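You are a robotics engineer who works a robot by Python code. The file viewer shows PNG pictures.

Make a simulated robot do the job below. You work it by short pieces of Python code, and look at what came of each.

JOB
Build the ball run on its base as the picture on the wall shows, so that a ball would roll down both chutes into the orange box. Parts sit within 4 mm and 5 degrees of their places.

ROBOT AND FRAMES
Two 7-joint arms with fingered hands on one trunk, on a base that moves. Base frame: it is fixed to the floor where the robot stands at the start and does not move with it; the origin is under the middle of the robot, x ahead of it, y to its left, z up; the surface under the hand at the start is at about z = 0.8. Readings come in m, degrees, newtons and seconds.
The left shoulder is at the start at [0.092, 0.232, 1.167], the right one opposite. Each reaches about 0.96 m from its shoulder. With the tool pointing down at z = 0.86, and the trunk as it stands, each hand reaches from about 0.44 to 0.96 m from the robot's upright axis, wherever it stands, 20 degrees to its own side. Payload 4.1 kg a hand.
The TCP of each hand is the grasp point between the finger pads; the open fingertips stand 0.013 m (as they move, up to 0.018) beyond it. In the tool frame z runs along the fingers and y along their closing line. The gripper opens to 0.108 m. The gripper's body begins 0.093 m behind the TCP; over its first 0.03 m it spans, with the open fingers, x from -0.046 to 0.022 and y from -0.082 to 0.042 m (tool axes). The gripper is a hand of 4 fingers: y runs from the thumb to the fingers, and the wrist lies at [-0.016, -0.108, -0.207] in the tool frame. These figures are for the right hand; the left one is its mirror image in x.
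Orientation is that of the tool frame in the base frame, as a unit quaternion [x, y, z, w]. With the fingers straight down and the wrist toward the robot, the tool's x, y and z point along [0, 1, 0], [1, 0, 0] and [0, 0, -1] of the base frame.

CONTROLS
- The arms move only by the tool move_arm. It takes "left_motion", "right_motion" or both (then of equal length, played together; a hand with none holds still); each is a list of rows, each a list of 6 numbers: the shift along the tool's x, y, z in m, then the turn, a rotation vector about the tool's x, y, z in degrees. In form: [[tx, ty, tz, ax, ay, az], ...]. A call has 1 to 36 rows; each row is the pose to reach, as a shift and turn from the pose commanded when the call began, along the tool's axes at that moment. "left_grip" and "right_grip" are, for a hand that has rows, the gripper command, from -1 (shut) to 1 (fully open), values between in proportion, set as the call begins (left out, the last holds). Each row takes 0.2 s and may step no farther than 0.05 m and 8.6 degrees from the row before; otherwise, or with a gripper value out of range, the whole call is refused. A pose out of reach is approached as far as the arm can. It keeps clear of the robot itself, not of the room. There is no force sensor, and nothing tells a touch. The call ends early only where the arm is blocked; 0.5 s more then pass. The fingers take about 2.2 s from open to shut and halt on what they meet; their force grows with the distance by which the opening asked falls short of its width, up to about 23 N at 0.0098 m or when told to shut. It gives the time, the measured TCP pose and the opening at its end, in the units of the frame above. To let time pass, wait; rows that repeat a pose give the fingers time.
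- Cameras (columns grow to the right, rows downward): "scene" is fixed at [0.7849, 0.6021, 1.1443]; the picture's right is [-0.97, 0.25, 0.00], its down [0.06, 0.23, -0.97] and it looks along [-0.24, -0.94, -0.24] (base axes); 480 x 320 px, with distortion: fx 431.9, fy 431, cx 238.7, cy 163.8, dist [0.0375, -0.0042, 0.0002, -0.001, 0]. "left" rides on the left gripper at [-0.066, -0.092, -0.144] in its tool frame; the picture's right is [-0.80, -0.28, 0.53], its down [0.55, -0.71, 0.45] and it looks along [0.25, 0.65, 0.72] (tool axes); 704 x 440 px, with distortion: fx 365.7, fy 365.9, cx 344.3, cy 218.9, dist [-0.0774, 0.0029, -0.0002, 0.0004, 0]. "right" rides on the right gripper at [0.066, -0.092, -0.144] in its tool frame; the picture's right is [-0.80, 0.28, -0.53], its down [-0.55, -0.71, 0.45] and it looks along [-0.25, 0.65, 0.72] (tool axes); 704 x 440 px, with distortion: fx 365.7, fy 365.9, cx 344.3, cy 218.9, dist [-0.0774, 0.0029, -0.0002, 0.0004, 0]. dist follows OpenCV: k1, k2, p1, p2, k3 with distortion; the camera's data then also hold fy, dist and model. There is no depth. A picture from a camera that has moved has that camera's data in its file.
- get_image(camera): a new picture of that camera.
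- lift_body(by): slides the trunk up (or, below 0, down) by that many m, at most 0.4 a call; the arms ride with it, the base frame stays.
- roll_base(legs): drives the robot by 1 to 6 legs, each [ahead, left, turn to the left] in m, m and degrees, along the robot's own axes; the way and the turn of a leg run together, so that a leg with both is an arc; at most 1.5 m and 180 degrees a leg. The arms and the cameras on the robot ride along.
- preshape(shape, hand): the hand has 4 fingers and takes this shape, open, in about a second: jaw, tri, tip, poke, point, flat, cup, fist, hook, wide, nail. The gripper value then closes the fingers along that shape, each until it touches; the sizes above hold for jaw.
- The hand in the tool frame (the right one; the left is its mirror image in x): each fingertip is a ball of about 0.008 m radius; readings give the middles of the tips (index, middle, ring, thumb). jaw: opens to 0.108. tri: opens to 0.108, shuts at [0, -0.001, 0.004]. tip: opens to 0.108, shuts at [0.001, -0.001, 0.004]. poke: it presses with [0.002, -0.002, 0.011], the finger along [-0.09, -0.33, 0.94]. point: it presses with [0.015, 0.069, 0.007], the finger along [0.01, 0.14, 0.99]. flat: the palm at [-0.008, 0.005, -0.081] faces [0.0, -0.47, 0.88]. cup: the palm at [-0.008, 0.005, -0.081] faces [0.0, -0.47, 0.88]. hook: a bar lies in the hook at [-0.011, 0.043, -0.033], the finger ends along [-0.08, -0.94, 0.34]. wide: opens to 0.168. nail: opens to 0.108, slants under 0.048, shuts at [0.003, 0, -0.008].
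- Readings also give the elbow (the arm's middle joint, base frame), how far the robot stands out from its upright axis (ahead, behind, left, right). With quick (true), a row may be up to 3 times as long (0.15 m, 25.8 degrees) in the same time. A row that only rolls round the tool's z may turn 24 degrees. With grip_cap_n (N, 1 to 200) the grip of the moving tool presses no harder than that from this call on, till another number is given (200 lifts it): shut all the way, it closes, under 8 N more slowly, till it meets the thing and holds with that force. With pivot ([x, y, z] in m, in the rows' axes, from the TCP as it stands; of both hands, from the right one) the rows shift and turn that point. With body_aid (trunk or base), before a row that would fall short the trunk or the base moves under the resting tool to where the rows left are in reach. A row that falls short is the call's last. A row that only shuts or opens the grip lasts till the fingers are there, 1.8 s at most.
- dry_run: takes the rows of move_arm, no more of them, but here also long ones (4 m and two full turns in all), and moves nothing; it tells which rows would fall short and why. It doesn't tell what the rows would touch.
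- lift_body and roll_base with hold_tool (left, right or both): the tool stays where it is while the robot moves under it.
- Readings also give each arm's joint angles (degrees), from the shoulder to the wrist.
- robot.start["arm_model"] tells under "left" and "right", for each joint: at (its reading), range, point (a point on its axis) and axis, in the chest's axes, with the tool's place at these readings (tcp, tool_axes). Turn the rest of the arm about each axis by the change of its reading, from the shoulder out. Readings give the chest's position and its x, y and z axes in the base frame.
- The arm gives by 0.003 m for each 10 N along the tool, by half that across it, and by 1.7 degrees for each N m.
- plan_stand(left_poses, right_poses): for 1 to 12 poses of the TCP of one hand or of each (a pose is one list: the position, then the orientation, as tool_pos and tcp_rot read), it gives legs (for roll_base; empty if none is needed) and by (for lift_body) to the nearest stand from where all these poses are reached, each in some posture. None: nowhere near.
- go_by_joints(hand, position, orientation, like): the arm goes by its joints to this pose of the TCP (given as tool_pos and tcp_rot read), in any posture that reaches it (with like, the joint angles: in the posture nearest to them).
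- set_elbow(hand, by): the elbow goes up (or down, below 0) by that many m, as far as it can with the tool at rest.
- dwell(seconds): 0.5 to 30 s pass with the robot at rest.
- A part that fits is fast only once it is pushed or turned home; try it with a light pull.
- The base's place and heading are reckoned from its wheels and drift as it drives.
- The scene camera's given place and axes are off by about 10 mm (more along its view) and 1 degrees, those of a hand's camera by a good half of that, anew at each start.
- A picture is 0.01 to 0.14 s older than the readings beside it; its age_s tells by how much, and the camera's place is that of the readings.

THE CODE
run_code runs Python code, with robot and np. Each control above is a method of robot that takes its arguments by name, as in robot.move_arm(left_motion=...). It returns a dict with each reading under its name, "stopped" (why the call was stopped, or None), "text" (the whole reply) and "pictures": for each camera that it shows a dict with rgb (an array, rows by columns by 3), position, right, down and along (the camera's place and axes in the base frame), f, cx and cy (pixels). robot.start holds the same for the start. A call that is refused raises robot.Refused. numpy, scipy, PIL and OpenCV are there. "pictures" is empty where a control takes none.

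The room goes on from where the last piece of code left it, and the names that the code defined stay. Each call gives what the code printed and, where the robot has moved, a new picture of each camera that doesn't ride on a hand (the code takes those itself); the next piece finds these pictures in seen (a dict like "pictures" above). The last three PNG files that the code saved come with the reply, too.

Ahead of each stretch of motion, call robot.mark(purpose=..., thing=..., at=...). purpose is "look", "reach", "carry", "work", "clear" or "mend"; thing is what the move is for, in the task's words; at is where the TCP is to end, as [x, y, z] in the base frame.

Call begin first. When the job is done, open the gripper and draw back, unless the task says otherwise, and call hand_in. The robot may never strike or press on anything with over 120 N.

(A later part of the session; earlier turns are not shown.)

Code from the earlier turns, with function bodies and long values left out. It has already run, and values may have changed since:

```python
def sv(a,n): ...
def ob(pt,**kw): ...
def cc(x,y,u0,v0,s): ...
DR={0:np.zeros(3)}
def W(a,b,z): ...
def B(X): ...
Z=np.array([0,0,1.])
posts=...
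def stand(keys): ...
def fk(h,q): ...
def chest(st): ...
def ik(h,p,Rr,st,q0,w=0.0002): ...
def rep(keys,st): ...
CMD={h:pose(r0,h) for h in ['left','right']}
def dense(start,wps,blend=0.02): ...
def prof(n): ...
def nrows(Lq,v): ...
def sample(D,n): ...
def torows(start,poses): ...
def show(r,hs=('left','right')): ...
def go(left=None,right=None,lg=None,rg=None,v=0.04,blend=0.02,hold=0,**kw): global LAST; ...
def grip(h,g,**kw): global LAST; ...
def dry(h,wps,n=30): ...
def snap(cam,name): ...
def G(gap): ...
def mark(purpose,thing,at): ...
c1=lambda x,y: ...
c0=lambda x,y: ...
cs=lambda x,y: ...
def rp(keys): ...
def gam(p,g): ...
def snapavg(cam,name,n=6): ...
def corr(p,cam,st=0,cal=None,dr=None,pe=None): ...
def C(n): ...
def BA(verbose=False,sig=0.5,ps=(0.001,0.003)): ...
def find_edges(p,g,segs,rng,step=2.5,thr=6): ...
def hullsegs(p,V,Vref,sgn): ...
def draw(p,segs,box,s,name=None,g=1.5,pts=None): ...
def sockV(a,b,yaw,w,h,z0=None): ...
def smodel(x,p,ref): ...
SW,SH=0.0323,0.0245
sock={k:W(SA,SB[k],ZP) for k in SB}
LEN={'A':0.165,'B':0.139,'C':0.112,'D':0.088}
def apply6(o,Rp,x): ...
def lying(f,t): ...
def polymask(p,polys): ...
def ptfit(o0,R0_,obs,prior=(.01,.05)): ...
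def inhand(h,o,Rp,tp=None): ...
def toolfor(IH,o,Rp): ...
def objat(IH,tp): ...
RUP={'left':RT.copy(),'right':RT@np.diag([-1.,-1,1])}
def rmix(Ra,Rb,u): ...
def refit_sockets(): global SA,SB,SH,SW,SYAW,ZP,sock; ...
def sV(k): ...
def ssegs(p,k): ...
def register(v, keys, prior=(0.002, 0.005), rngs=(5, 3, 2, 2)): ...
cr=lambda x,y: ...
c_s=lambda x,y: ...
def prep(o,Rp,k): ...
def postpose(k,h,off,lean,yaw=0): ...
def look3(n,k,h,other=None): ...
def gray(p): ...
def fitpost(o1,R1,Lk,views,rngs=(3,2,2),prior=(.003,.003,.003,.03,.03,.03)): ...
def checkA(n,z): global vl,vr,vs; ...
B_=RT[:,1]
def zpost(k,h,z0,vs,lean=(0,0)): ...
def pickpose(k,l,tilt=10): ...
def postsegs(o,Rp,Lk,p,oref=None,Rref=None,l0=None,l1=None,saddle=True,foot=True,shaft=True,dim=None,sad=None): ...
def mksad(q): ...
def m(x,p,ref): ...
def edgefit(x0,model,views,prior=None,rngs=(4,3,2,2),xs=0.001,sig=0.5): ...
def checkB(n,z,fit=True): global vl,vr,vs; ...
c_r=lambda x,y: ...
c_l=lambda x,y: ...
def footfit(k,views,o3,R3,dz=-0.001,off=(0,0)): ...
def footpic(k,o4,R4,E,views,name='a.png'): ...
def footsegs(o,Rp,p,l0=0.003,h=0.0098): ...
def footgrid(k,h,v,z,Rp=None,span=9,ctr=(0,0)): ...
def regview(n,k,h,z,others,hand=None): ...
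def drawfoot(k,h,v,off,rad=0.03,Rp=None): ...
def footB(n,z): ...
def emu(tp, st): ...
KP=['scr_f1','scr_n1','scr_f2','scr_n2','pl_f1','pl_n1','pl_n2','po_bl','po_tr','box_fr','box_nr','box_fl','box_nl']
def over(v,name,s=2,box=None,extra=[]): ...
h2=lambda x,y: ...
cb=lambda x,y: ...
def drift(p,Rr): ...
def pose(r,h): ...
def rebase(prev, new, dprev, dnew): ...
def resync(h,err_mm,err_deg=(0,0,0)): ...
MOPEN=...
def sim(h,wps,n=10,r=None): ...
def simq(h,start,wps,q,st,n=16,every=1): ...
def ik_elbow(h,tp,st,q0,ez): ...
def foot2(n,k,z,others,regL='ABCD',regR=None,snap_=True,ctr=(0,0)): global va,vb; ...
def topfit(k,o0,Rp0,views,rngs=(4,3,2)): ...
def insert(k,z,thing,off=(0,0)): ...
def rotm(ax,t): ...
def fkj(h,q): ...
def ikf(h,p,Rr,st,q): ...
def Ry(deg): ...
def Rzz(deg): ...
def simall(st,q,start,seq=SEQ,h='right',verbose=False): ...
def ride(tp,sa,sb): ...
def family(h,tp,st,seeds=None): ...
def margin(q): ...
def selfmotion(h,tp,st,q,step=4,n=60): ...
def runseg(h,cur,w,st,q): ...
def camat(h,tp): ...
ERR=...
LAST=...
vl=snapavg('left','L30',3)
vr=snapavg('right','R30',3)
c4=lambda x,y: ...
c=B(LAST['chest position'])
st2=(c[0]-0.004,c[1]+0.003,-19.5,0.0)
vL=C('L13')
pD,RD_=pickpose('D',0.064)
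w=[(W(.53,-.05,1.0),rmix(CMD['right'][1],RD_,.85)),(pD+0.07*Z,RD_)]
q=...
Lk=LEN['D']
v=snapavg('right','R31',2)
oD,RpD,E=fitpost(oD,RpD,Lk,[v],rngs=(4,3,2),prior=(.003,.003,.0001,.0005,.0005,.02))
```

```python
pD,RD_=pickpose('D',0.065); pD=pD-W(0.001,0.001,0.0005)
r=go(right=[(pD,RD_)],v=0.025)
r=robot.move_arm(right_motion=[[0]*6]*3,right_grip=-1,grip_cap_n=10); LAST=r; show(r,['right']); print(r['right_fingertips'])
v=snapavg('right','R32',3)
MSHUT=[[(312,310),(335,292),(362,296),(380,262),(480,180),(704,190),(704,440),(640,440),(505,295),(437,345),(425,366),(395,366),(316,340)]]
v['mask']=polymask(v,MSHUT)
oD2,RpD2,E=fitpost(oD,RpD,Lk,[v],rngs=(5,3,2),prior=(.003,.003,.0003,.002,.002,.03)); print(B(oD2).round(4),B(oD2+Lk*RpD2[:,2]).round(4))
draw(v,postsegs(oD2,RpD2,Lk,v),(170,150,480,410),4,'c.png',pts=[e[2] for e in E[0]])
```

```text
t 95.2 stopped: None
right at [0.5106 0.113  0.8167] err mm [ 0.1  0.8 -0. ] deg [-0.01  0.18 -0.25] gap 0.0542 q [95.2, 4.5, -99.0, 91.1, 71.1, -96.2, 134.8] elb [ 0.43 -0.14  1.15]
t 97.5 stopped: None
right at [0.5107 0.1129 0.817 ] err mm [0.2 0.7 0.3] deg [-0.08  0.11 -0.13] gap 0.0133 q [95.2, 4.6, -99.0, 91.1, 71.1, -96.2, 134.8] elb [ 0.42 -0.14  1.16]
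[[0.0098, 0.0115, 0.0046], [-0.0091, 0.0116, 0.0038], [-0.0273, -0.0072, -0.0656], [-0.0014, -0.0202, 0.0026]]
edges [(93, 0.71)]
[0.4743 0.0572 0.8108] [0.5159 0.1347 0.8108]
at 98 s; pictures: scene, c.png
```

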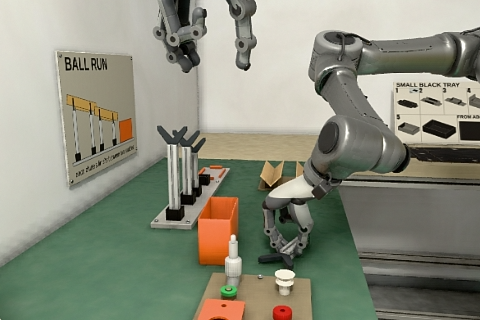

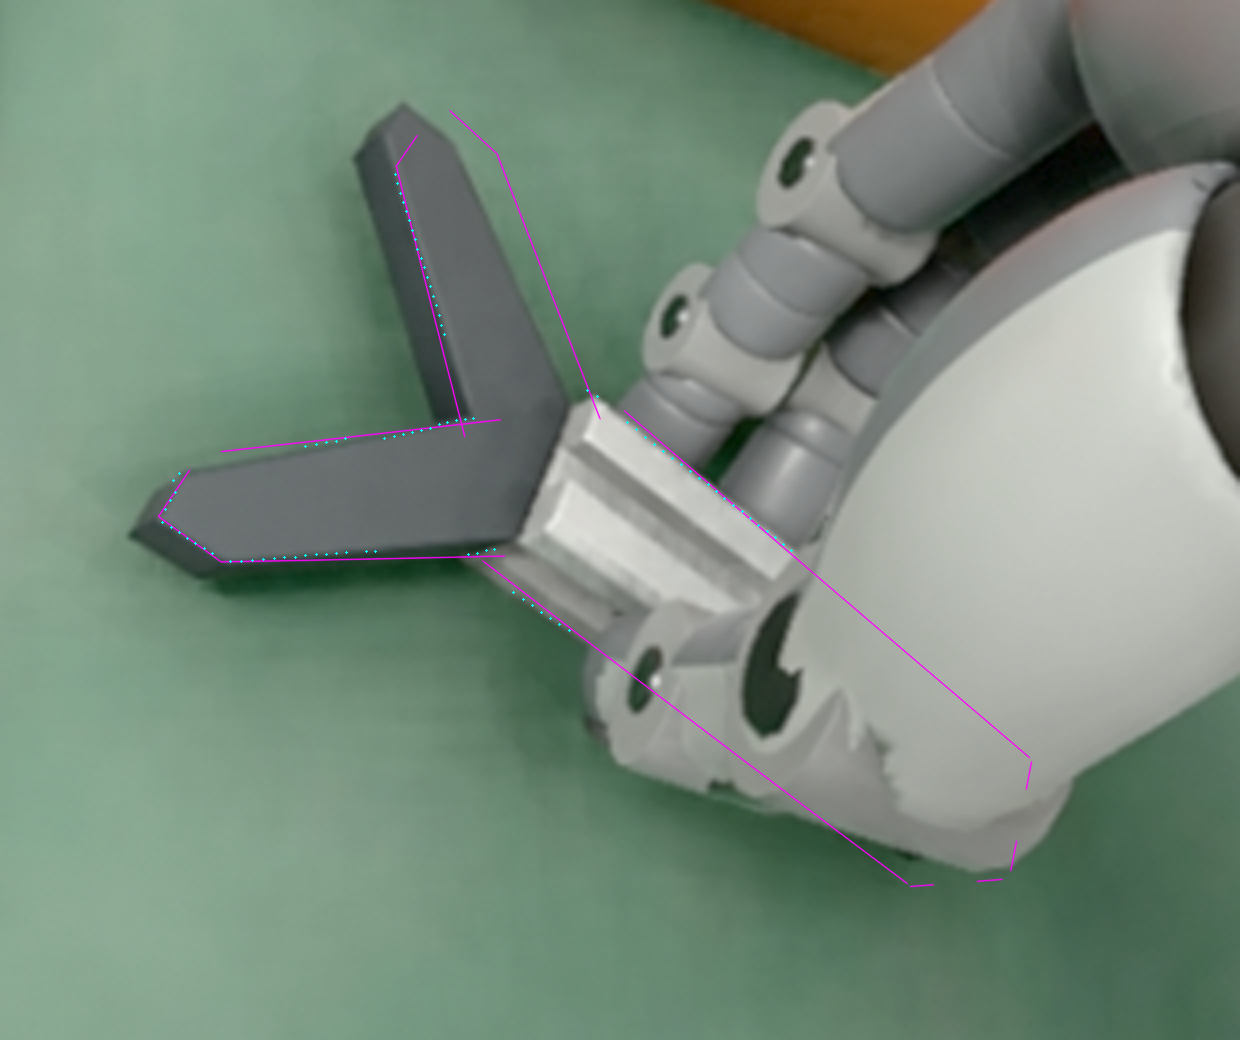

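```python
def saddlepts(v,far,near,notch,Lk,c): return [(v,(-0.0315,.004,Lk+.038),c(*far)),(v,(0.0315,-.004,Lk+.038),c(*near)),(v,(0,.004,Lk+.012),c(*notch))]
o1,R1=ptfit(oD,RpD,saddlepts(v,(402,101),(128,535),(467,420),Lk,lambda x,y:cc(x,y,170,150,4)),prior=(.003,.03))
oD2,RpD2,E=fitpost(o1,R1,Lk,[v],rngs=(2,2,2),prior=(.003,.003,.002,.02,.02,.03)); print(B(oD2).round(4),B(oD2+Lk*RpD2[:,2]).round(4),B(RpD2[:,0]).round(3))
draw(v,postsegs(oD2,RpD2,Lk,v),(170,150,480,410),4,'c.png',pts=[e[2] for e in E[0]])
IH=inhand('right',oD2,RpD2,pose(LAST,'right')); print(IH[0].round(4))
hov=toolfor(IH,sock['D']+(SH+0.007)*Z,RUP['right'])
p0,Ra=CMD['right']
wps=[(p0+0.08*Z,Ra),(W(.56,-.12,.97),rmix(Ra,hov[1],.3)),(W(.68,-.31,.98),rmix(Ra,hov[1],.75)),(hov[0]+0.03*Z-B_*0.005,hov[1]),hov]
q=np.array(LAST['right_joint angles'])
for tp in sample(dense(CMD['right'],wps+[(hov[0]-0.032*Z,hov[1])]),20):
    q,e,pts=ikf('right',*tp,st2,q); print(B(tp[0]).round(2),'foot',B(objat(IH,tp)[0]).round(3),q.round(0),round(e,3),B(pts[3]).round(2),B(pts[5]).round(2))
dry('right',wps)
```

```text
pt res [ 0.3  0.6 -0.5  0.2  0.4 -0.8]
edges [(138, 0.11)]
[0.4792 0.0586 0.8109] [0.516  0.1385 0.8111] [-0.909  0.417  0.005]
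[-0.0606 -0.0035  0.017 ]
[0.51 0.11 0.83] foot [0.479 0.058 0.819] [ 95.   5. -99.  91.  71. -96. 135.] 0.0 [ 0.43 -0.14  1.16] [0.42 0.18 1.03]
[0.51 0.11 0.85] foot [0.479 0.058 0.845] [ 97.   6. -97.  93.  73. -98. 134.] 0.0 [ 0.43 -0.14  1.18] [0.42 0.18 1.06]
[0.51 0.11 0.89] foot [0.481 0.051 0.883] [100.   9. -94.  96.  75. -99. 134.] 0.0 [ 0.43 -0.16  1.2 ] [0.42 0.17 1.1 ]
[0.52 0.07 0.91] foot [0.489 0.019 0.898] [100.  17. -93. 105.  73. -97. 136.] 0.0 [ 0.44 -0.21  1.22] [0.43 0.12 1.12]
[0.53 0.03 0.92] foot [ 0.498 -0.021  0.906] [ 98.  26. -93. 114.  68. -94. 137.] 0.0 [ 0.45 -0.27  1.23] [0.43 0.06 1.13]
[ 0.54 -0.01  0.93] foot [ 0.508 -0.06   0.914] [ 97.  35. -93. 121.  64. -90. 136.] 0.0 [ 0.44 -0.33  1.23] [0.44 0.   1.15]
[ 0.54 -0.05  0.95] foot [ 0.518 -0.099  0.922] [ 95.  44. -92. 127.  59. -86. 135.] 0.0 [ 0.43 -0.39  1.24] [ 0.44 -0.05  1.16]
[ 0.55 -0.09  0.96] foot [ 0.528 -0.138  0.93 ] [ 92.  53. -92. 131.  55. -80. 132.] 0.0 [ 0.4  -0.45  1.24] [ 0.45 -0.11  1.17]
[ 0.57 -0.13  0.97] foot [ 0.543 -0.174  0.934] [ 89.  62. -91. 132.  52. -72. 128.] 0.0 [ 0.37 -0.5   1.23] [ 0.45 -0.17  1.17]
[ 0.59 -0.16  0.97] foot [ 0.565 -0.205  0.931] [ 84.  70. -89. 131.  48. -60. 124.] 0.0 [ 0.34 -0.54  1.22] [ 0.47 -0.24  1.16]
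[ 0.61 -0.2   0.97] foot [ 0.589 -0.235  0.927] [ 79.  76. -87. 127.  47. -47. 120.] 0.0 [ 0.3  -0.58  1.21] [ 0.49 -0.3   1.15]
[ 0.63 -0.23  0.98] foot [ 0.613 -0.263  0.924] [ 75.  80. -87. 122.  48. -32. 115.] 0.0 [ 0.28 -0.6   1.21] [ 0.51 -0.36  1.13]
[ 0.65 -0.27  0.98] foot [ 0.637 -0.291  0.922] [ 73.  83. -88. 115.  55. -18. 108.] 0.0 [ 0.26 -0.6   1.21] [ 0.53 -0.41  1.12]
[ 0.67 -0.3   0.98] foot [ 0.662 -0.317  0.919] [  90.   81. -113.  108.   79.    2.   90.] 0.0 [ 0.28 -0.59  1.25] [ 0.56 -0.46  1.09]
[ 0.7  -0.31  0.97] foot [ 0.691 -0.323  0.908] [  95.   74. -130.   97.   70.   24.  105.] 0.0 [ 0.31 -0.56  1.26] [ 0.58 -0.49  1.06]
[ 0.73 -0.31  0.96] foot [ 0.722 -0.317  0.893] [  89.   68. -130.   86.   69.   37.  111.] 0.0 [ 0.34 -0.54  1.23] [ 0.62 -0.51  1.02]
[ 0.76 -0.31  0.94] foot [ 0.751 -0.311  0.876] [  82.   61. -129.   72.   69.   49.  118.] 0.0 [ 0.37 -0.51  1.18] [ 0.65 -0.52  0.98]
[ 0.77 -0.31  0.91] foot [ 0.764 -0.306  0.845] [  76.   55. -128.   62.   70.   55.  120.] 0.0 [ 0.38 -0.49  1.14] [ 0.66 -0.52  0.93]
[ 0.77 -0.31  0.88] foot [ 0.764 -0.305  0.82 ] [  73.   52. -128.   58.   70.   57.  120.] 0.0 [ 0.39 -0.48  1.11] [ 0.66 -0.52  0.91]
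[ 0.77 -0.31  0.87] foot [ 0.764 -0.304  0.811] [  72.   51. -128.   57.   70.   57.  120.] 0.0 [ 0.39 -0.48  1.1 ] [ 0.66 -0.52  0.9 ]
every row is in reach
right fingertips at the last pose, as now bent (base frame): [[0.604, -0.583, 0.913], [0.603, -0.587, 0.895], [0.557, -0.645, 0.89], [0.574, -0.574, 0.904]]
at 98 s; pictures: scene, c.png
```

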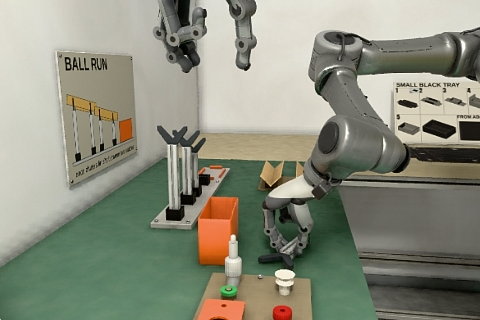

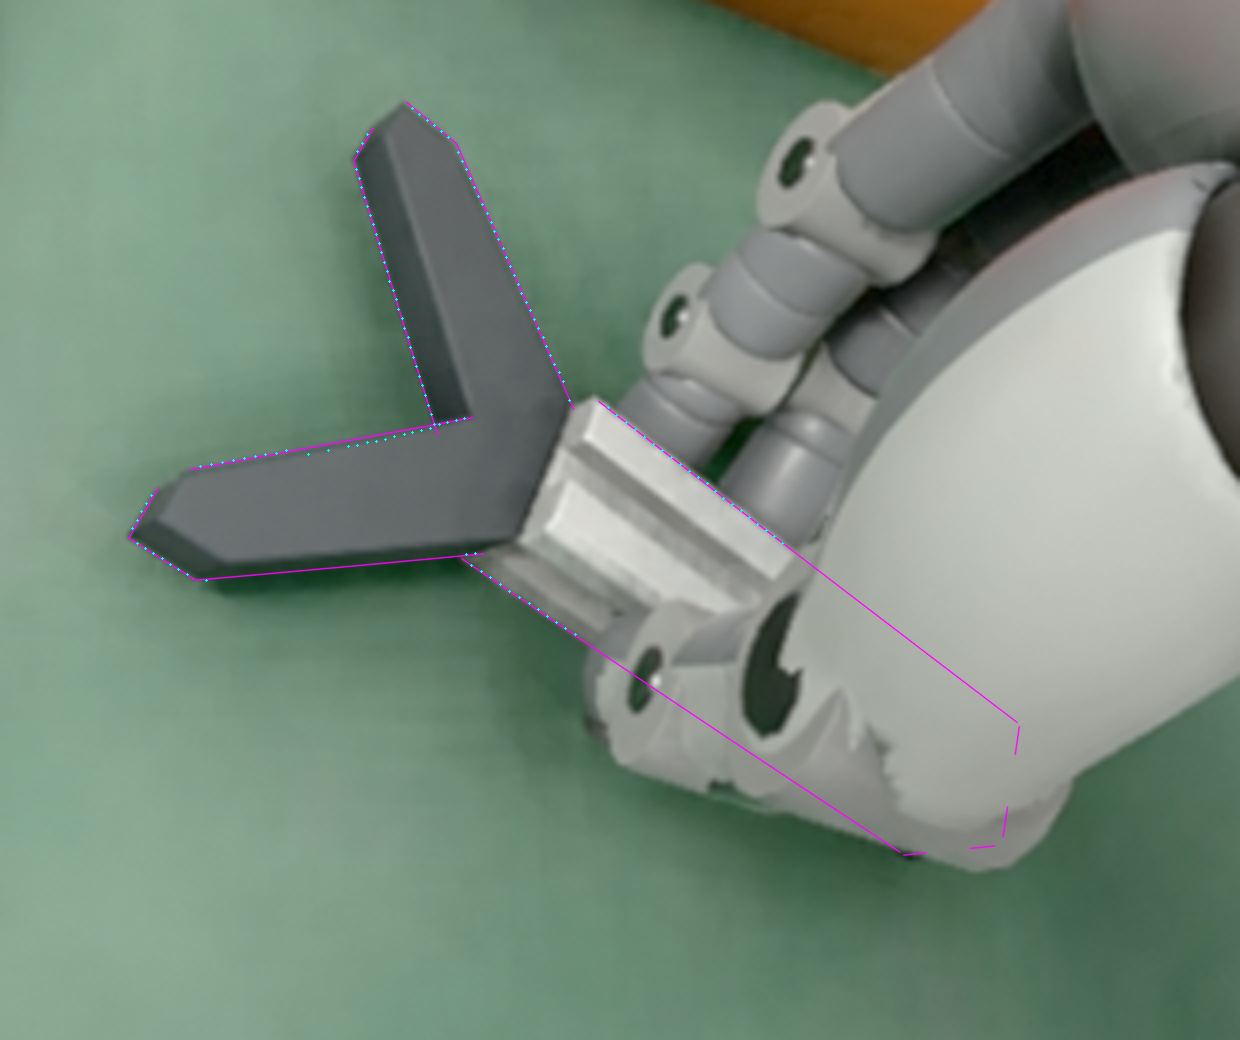

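```python
mark('carry','shortest post',hov[0]-(SH+0.007)*Z)
r=go(right=wps[:3],v=0.04)
q,em,mm,cl,pts=runseg('right',CMD['right'],wps[3:]+[(hov[0]-0.032*Z,hov[1])],st2,np.array(r['right_joint angles'])); print(q.round(0),em,mm,cl,B(pts[3]))
if cl>0.07 and em<0.002 and not r['stopped']:
    r=go(right=wps[3:],v=0.03,hold=1); print(r['right_fingertips'])
    vr=snapavg('right','R33',3); vs=snapavg('scene','S33',3); vl=snapavg('left','L33',3)
    oP,RP=objat(IH,pose(r,'right'))
    draw(vr,postsegs(oP,RP,Lk,vr)+sum([ssegs(vr,k) for k in 'ABCD'],[]),(100,100,620,440),3,'a.png',g=1.4)
    a=draw(vl,postsegs(oP,RP,Lk,vl)+sum([ssegs(vl,k) for k in 'ABCD'],[]),(530,10,650,130),8,g=1.5)
    b=draw(vs,postsegs(oP,RP,Lk,vs)+ssegs(vs,'D'),(180,100,260,220),8,g=1.2); sv(np.hstack([a,b]),'b.png')
```

```text
t 102.2 stopped: None
right at [ 0.6814 -0.3108  0.9794] err mm [ 1.4 -0.8 -0.6] deg [-0.11  0.29 -0.08] gap 0.0129 q [70.5, 82.7, -81.1, 105.4, 107.8, -12.6, 58.3] elb [ 0.26 -0.61  1.2 ]
[ 45.  47. -31.  52. 139. -48.   1.] 6.308932229825981e-05 25.113701405962274 0.07673103493992312 [ 0.33370342 -0.50269094  0.99371435]
t 104.5 stopped: None
right at [ 0.7719 -0.3084  0.9047] err mm [ 1.8  2.  -0.8] deg [-0.1   0.07 -0.22] gap 0.0121 q [45.0, 50.6, -30.8, 59.0, 136.7, -45.0, 6.5] elb [ 0.32 -0.52  1.  ]
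[[0.0102, 0.0107, 0.0045], [-0.009, 0.0121, 0.005], [-0.0267, -0.004, -0.0711], [-0.0011, -0.0191, 0.0022]]
at 105 s; pictures: scene, a.png, b.png
```

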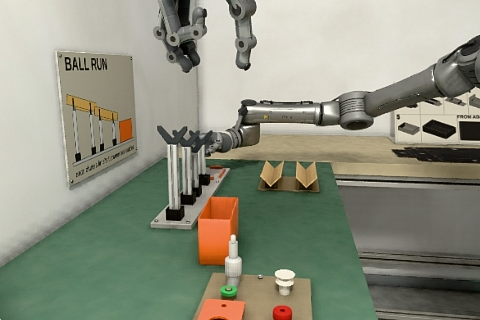

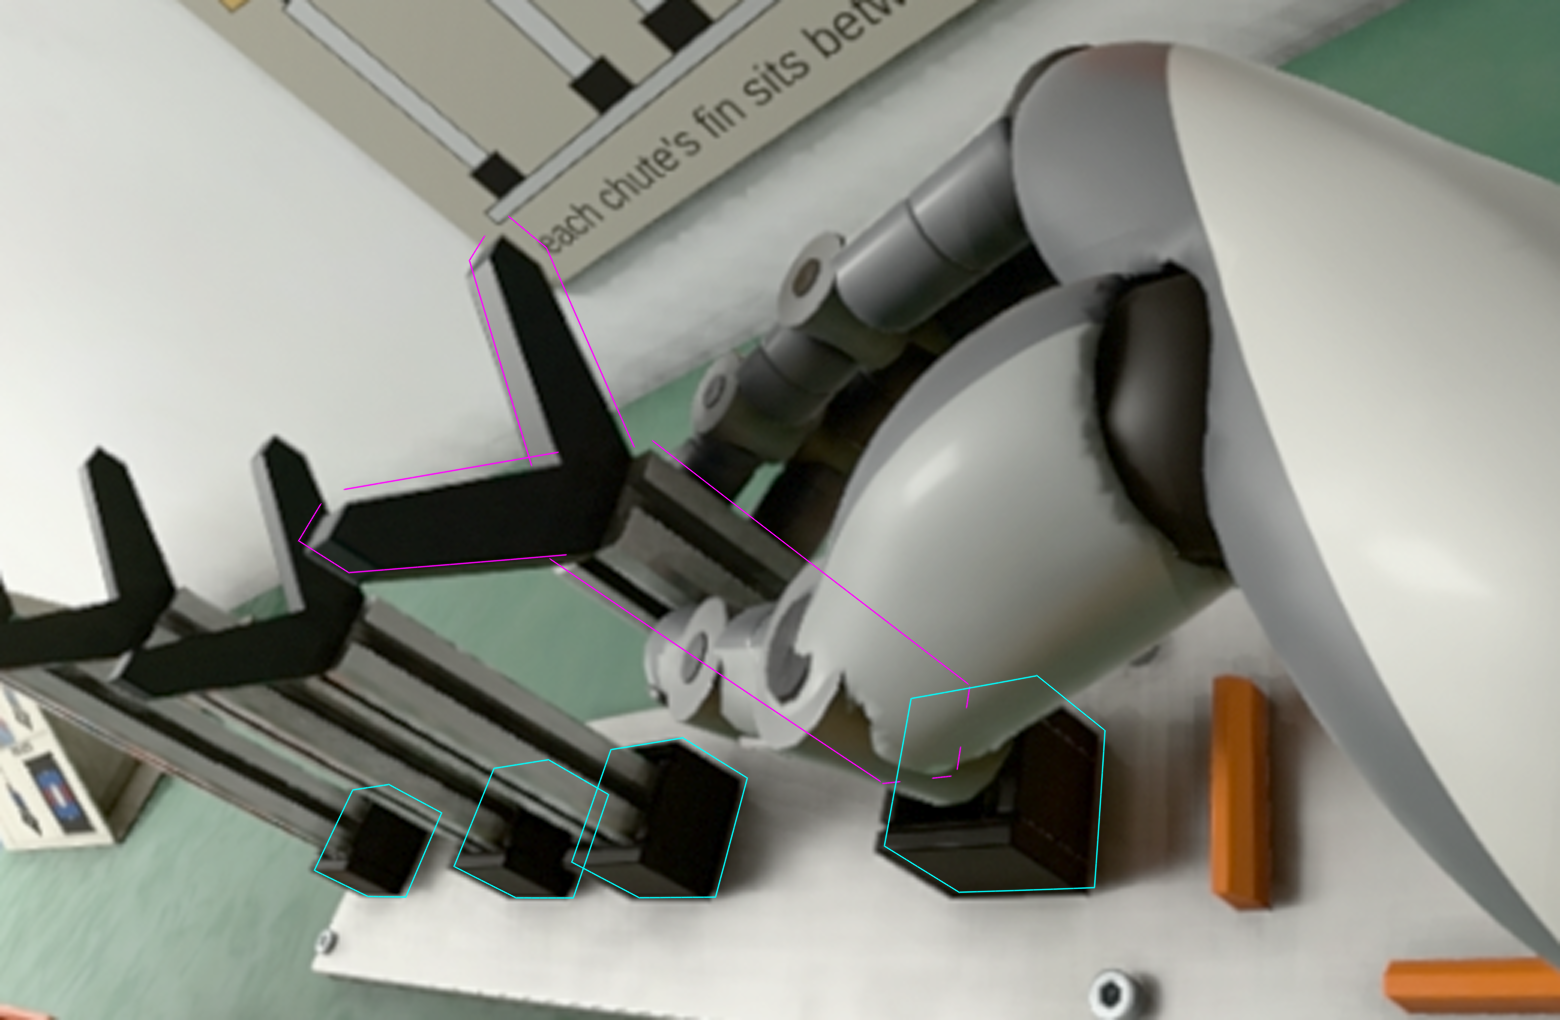

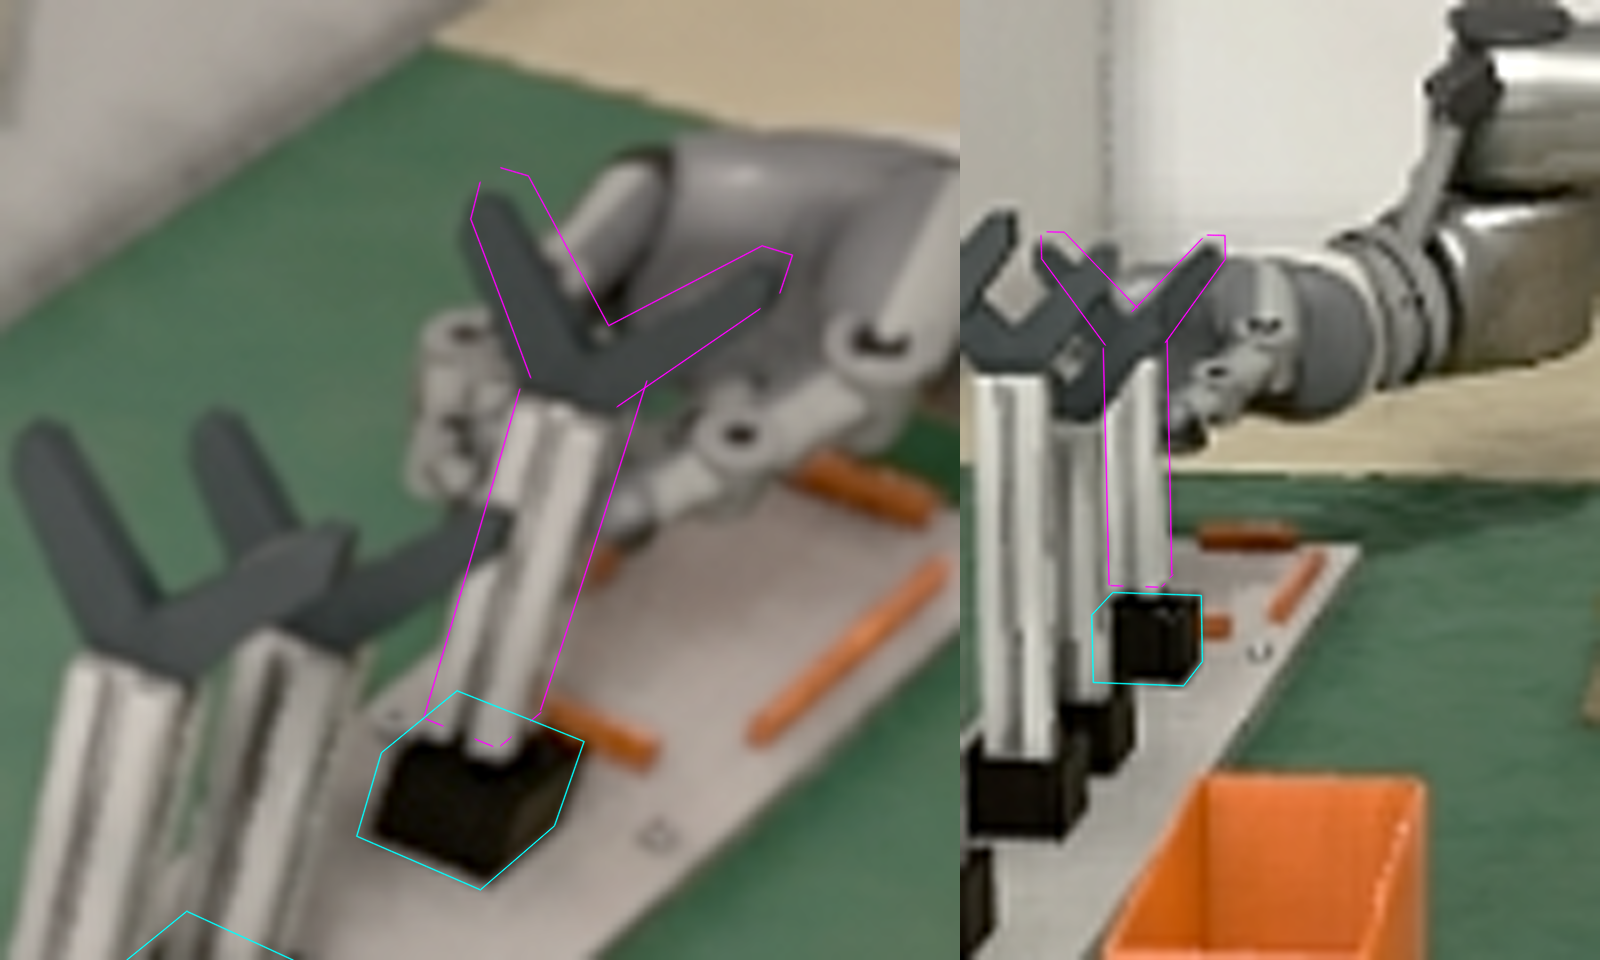

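```python
c3=lambda x,y:cc(x,y,100,100,3)
THUMB=[[(312,310),(335,292),(362,296),(380,262),(480,180),(704,190),(704,440),(640,440),(505,298),(462,336),(440,352),(428,370),(395,372),(316,345)]]
def regD(n,z):
    va=register(regview('R'+n,'D','right',z,'ABC',THUMB),'ABCD',prior=(.003,.004),rngs=(4,3,2,2))
    vb=register(regview('L'+n,'D','right',z,'ABC'),'ABCD',prior=(.003,.003),rngs=(3,2,2)); return va,vb
va,vb=regD('33',30)
o1,R1=ptfit(oP,RP,saddlepts(va,(501,235),(304,552),(561,464),Lk,c3)+[(vb,(-0.0315,0,Lk+.038),cc(483,190,530,10,8)),(vb,(0.0315,0,Lk+.038),cc(778,268,530,10,8))],prior=(.003,.02))
va['mask']=polymask(va,THUMB+[[(180,240),(215,240),(215,268),(200,290),(225,300),(225,310),(180,310)]]); vb.pop('mask'); vb['kw']=dict(shaft=False)
o3,R3,E=fitpost(o1,R1,Lk,[va,vb],rngs=(2,2,2),prior=(.003,.003,.003,.02,.02,.03)); prep(o3,R3,'D'); print('top',B(o3+Lk*R3[:,2]-sock['D']).round(4))
z=B(o3-sock['D'])[2]*1e3; print(footgrid('D','right',vb,z))
a=draw(va,postsegs(o3,R3,Lk,va)+sum([ssegs(va,k) for k in 'ABCD'],[]),(180,150,500,420),3,g=1.4,pts=[e[2] for e in E[0]])
b=draw(vb,postsegs(o3,R3,Lk,vb)+ssegs(vb,'D'),(565,20,640,135),7,g=1.4,pts=[e[2] for e in E[1]]); sv(np.hstack([a[:805],b]),'b.png')
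draw(vs,postsegs(o3,R3,Lk,vs)+ssegs(vs,'D'),(180,120,230,195),10,'a.png',g=1.2)
```

```text
edges [(135, 0.33)]
register [-1.5  1.2 -0. ] [ 0.05  0.03 -0.09]
edges [(76, 0.15)]
register [-0.9 -0.8  0.3] [-0.02  0.02 -0.05]
pt res [ 1.  -0.2  0.1  0.4 -1.1 -0.3 -0.1 -0.4  0.2  0.4]
edges [(159, 0.12), (27, 0.86)]
foot-socket mm [ 4.2  1.1 28.2] lean a,b deg [-0.23  2.04] yaw 1.64
top [0.0038 0.0042 0.1161]
(np.float64(2.25), np.float64(4.0), np.float64(8.2))
at 105 s; pictures: b.png, a.png
```

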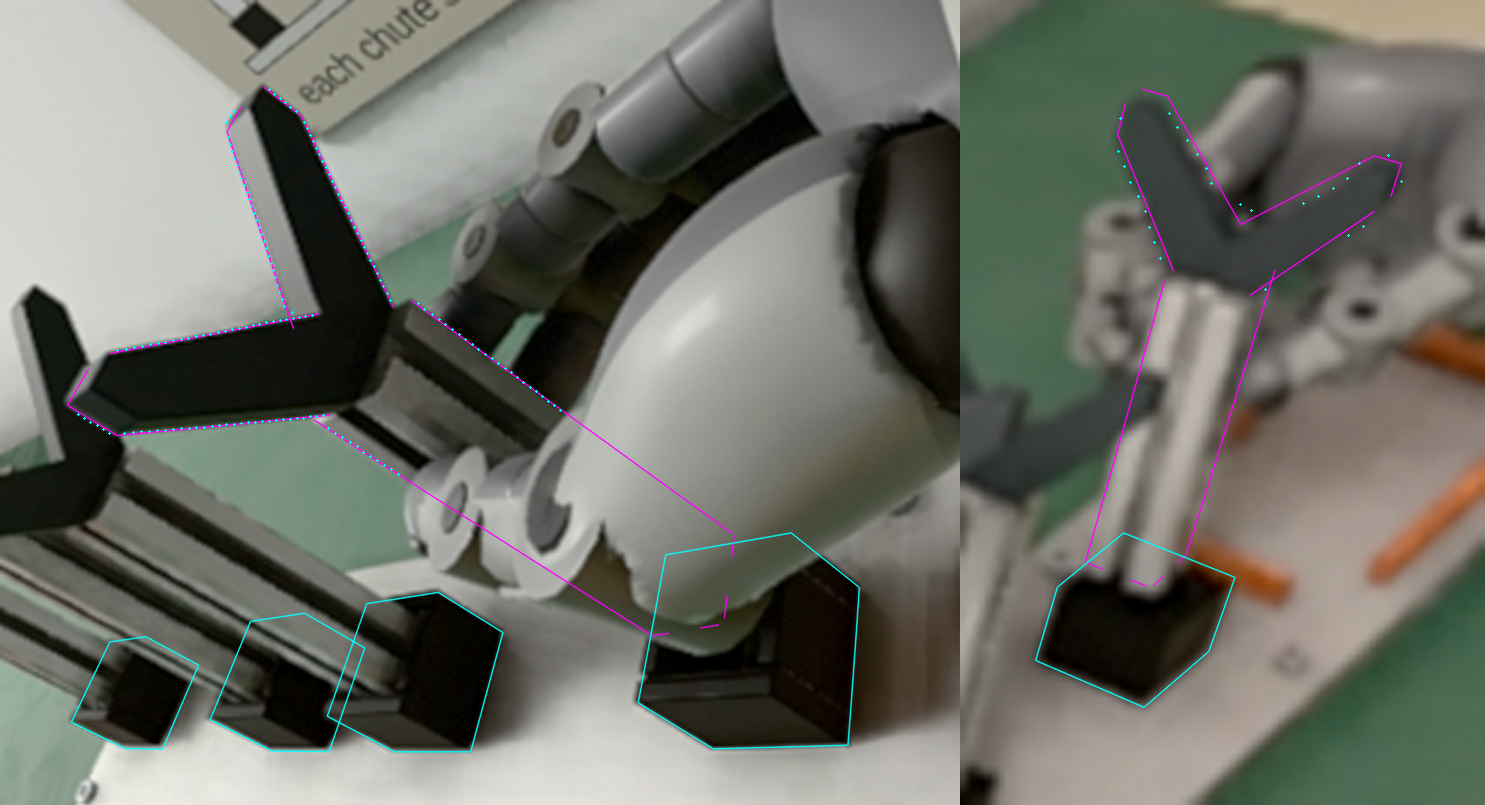

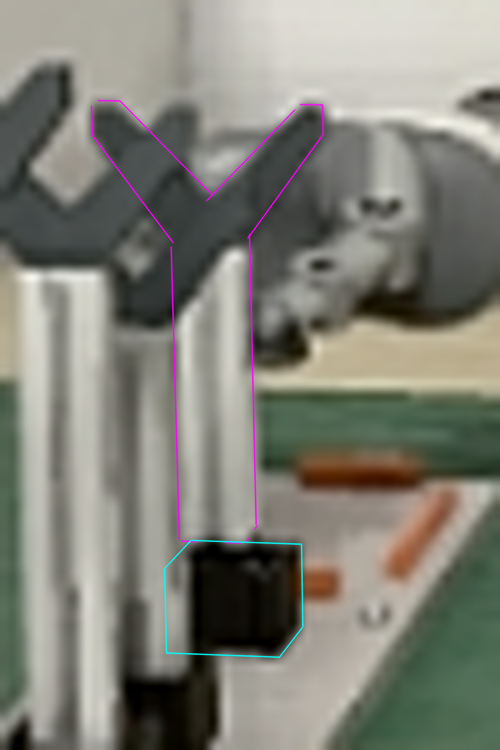

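```python
def fitD(va,vb,vs,o1,R1):
    va=dict(va); va['w']=0.5; vb=dict(vb); vb['w']=2.5; vb['kw']=dict(shaft=False)
    vb2=dict(vb); vb2['kw']=dict(saddle=False,foot=False,l0=0.005,l1=0.035); vb2['w']=1
    vs=dict(vs); vs['w']=2; vs['kw']=dict(shaft=False,foot=False); vs['mask']=polymask(vs,[[(180,120),(202,120),(202,200),(180,200)]])
    o3,R3,E=fitpost(o1,R1,Lk,[va,vb,vs],rngs=(2,2,2),prior=(.003,.003,.003,.02,.02,.03)); prep(o3,R3,'D'); print('top',B(o3+Lk*R3[:,2]-sock['D']).round(4))
    z=B(o3-sock['D'])[2]*1e3; print('left foot',np.round(footgrid('D','right',vb,z),2))
    a=draw(va,postsegs(o3,R3,Lk,va)+sum([ssegs(va,k) for k in 'ABCD'],[]),(180,150,500,420),3,g=1.4,pts=[e[2] for e in E[0]])
    b=draw(vb,postsegs(o3,R3,Lk,vb)+ssegs(vb,'D'),(565,20,640,135),7,g=1.4,pts=[e[2] for e in E[1]]); sv(np.hstack([a[:805],b]),'b.png')
    draw(vs,postsegs(o3,R3,Lk,vs)+ssegs(vs,'D'),(180,120,230,195),10,'a.png',g=1.2,pts=[e[2] for e in E[2]])
    return o3,R3
o3,R3=fitD(va,vb,vs,o3,R3)
```

```text
edges [(149, 0.21), (27, 0.36), (8, 0.33)]
foot-socket mm [ 4.8  2.4 27.4] lean a,b deg [-0.4   1.43] yaw 3.6
top [0.0042 0.0046 0.1154]
left foot [2.5 3.  8.2]
at 105 s; pictures: b.png, a.png
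```

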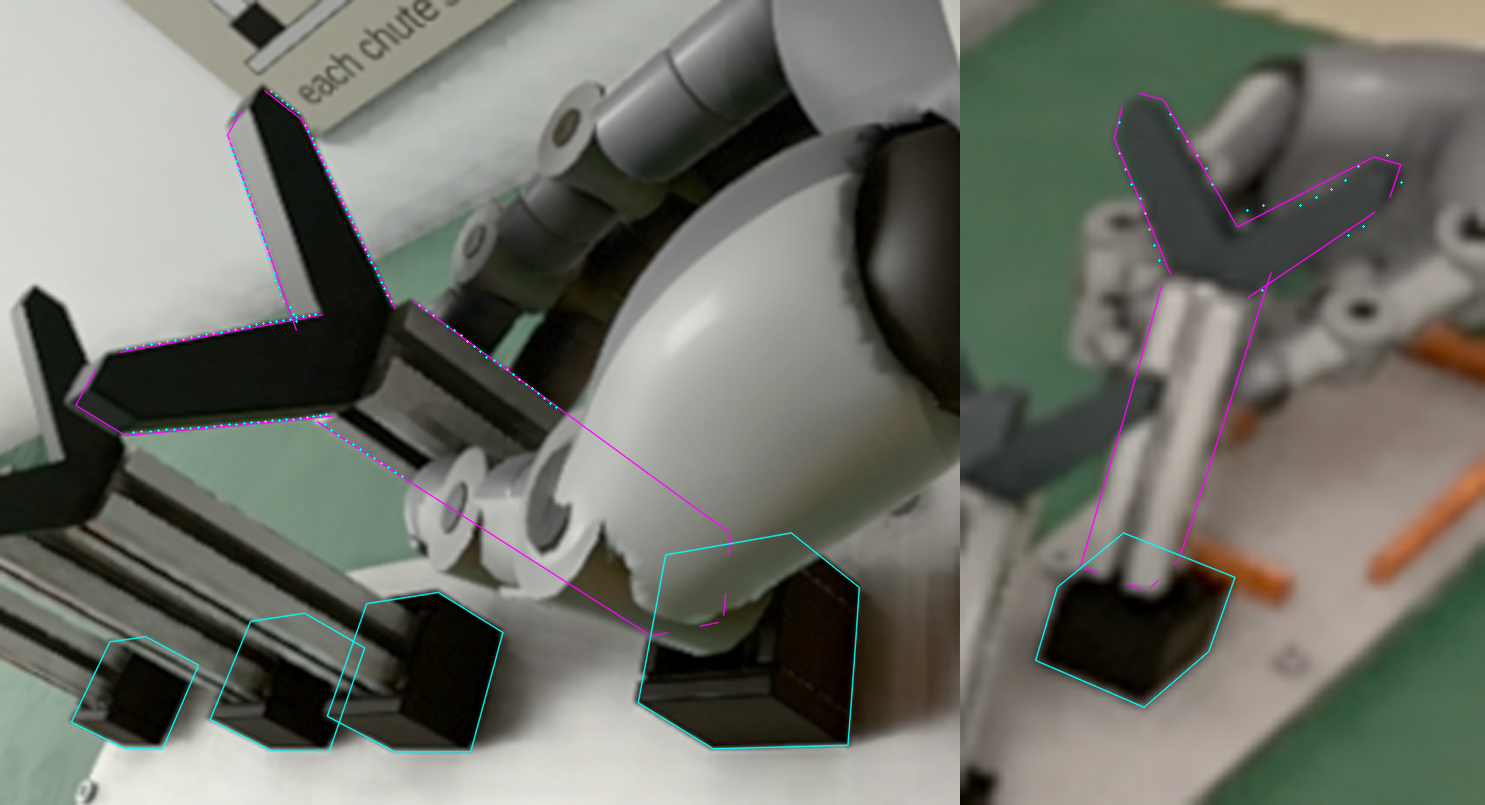

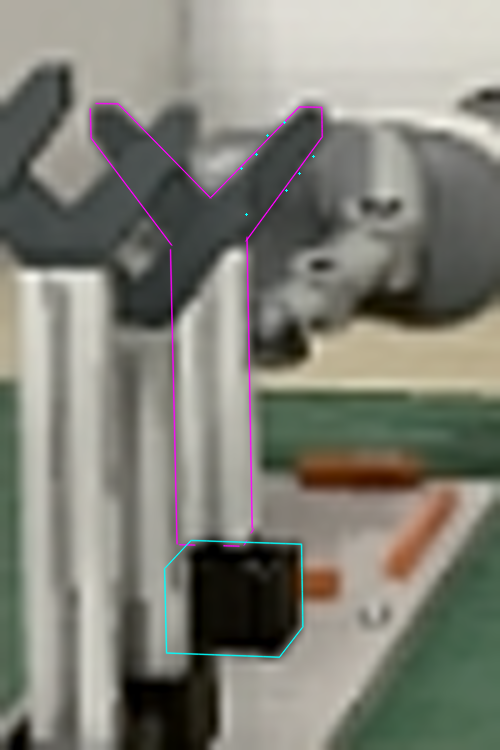

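```python
p0,Ra=CMD['right']; Rn=Rzz(-1.5); ft=o3
r=go(right=[(ft+Rn@(p0-ft)+W(-0.003,-0.003,-0.0003),Rn@Ra)],v=0.004,hold=1); print(r['right_fingertips'])
snapavg('right','R34',3); vs=snapavg('scene','S34',3); snapavg('left','L34',3)
va,vb=regD('34',27); va['mask']=polymask(va,THUMB+[[(180,240),(215,240),(215,268),(200,290),(225,300),(225,310),(180,310)]]); vb.pop('mask')
o3,R3=fitD(va,vb,vs,*postpose('D','right',(1.2,-0.6,27.5),(-0.2,1.5),0.8))
```

```text
t 106.2 stopped: None
right at [ 0.7683 -0.3128  0.903 ] err mm [ 1.4  0.6 -2.2] deg [-0.14  0.38  0.26] gap 0.0119 q [43.8, 51.8, -31.2, 61.7, 136.8, -42.5, 7.8] elb [ 0.32 -0.53  1.01]
[[0.0102, 0.0107, 0.0045], [-0.009, 0.0121, 0.005], [-0.0267, -0.004, -0.0711], [-0.0011, -0.0191, 0.0022]]
edges [(133, 0.24)]
register [-0.5  1.3 -0.3] [ 0.02  0.01 -0.05]
edges [(74, 0.14)]
register [-0.9 -0.8  0.3] [-0.02  0.02 -0.05]
edges [(96, 0.37), (27, 0.27), (9, 0.46)]
foot-socket mm [ 1.6 -1.1 25.7] lean a,b deg [-0.72  1.56] yaw 1.11
top [0.0005 0.0012 0.1137]
left foot [ 0.  -2.   7.7]
at 106 s; pictures: scene, b.png, a.png
```

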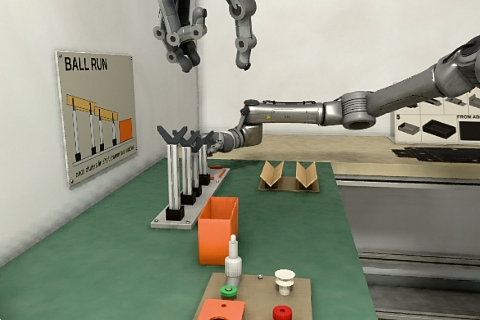

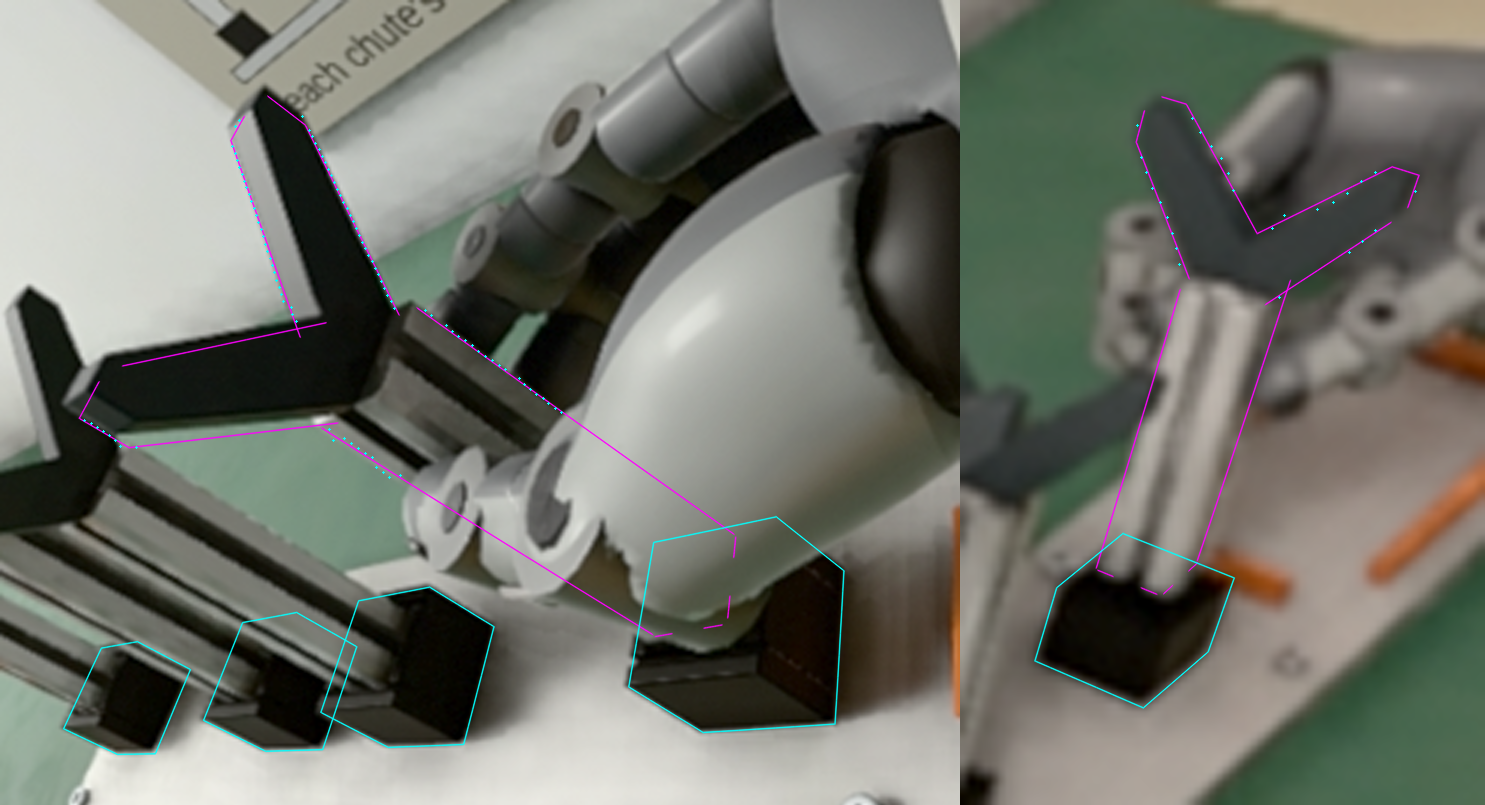

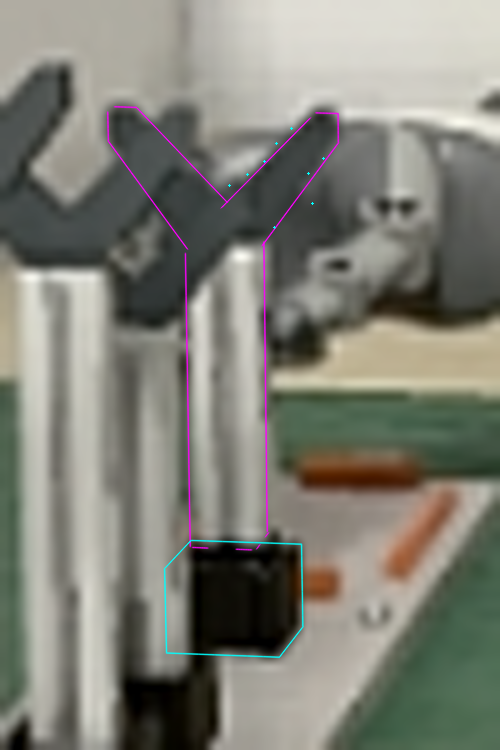

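```python
print(np.round(footgrid('D','right',vb,27.0),2))
ok=insert('D',28,'shortest post',(0,0.2))
snapavg('right','R35',2); vs=snapavg('scene','S35',2); snapavg('left','L35',2)
va,vb=regD('35',0); va['mask']=polymask(va,THUMB); vb.pop('mask')
o,Rp=postpose('D','right',(0,0,0.5),(0,0))
a=draw(va,postsegs(o,Rp,Lk,va)+sum([ssegs(va,k) for k in 'ABCD'],[]),(180,150,500,420),3,g=1.4)
b=draw(vb,postsegs(o,Rp,Lk,vb)+ssegs(vb,'D'),(565,20,640,135),7,g=1.4); sv(np.hstack([a[:805],b]),'b.png')
draw(vs,postsegs(o,Rp,Lk,vs)+ssegs(vs,'D'),(180,110,330,200),8,'a.png',g=1.2)
```

```text
[-0.5  -0.25  7.7 ]
t 107.7 stopped: None
right at [ 0.767  -0.3126  0.8956] err mm [ 0.1  0.6 -0.6] deg [-0.1   0.16  0.28] gap 0.0126 q [43.3, 51.0, -30.6, 60.8, 136.6, -43.0, 6.7] elb [ 0.32 -0.53  1.  ]
t 109.6 stopped: None
right at [ 0.7676 -0.3119  0.8774] err mm [0.7 1.4 4.3] deg [-0.04  0.1   0.1 ] gap 0.0137 q [43.4, 49.2, -30.4, 57.1, 137.9, -44.5, 3.2] elb [ 0.32 -0.52  0.99]
[[0.0102, 0.0107, 0.0045], [-0.0082, 0.012, 0.0046], [-0.0267, -0.004, -0.0711], [-0.001, -0.0197, 0.0028]]
edges [(111, 0.18)]
register [-0.9  0.6  0.1] [ 0.03  0.01 -0.01]
edges [(76, 0.1)]
register [-0.9 -0.6  0.3] [-0.02  0.02 -0.05]
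at 110 s; pictures: scene, b.png, a.png
```

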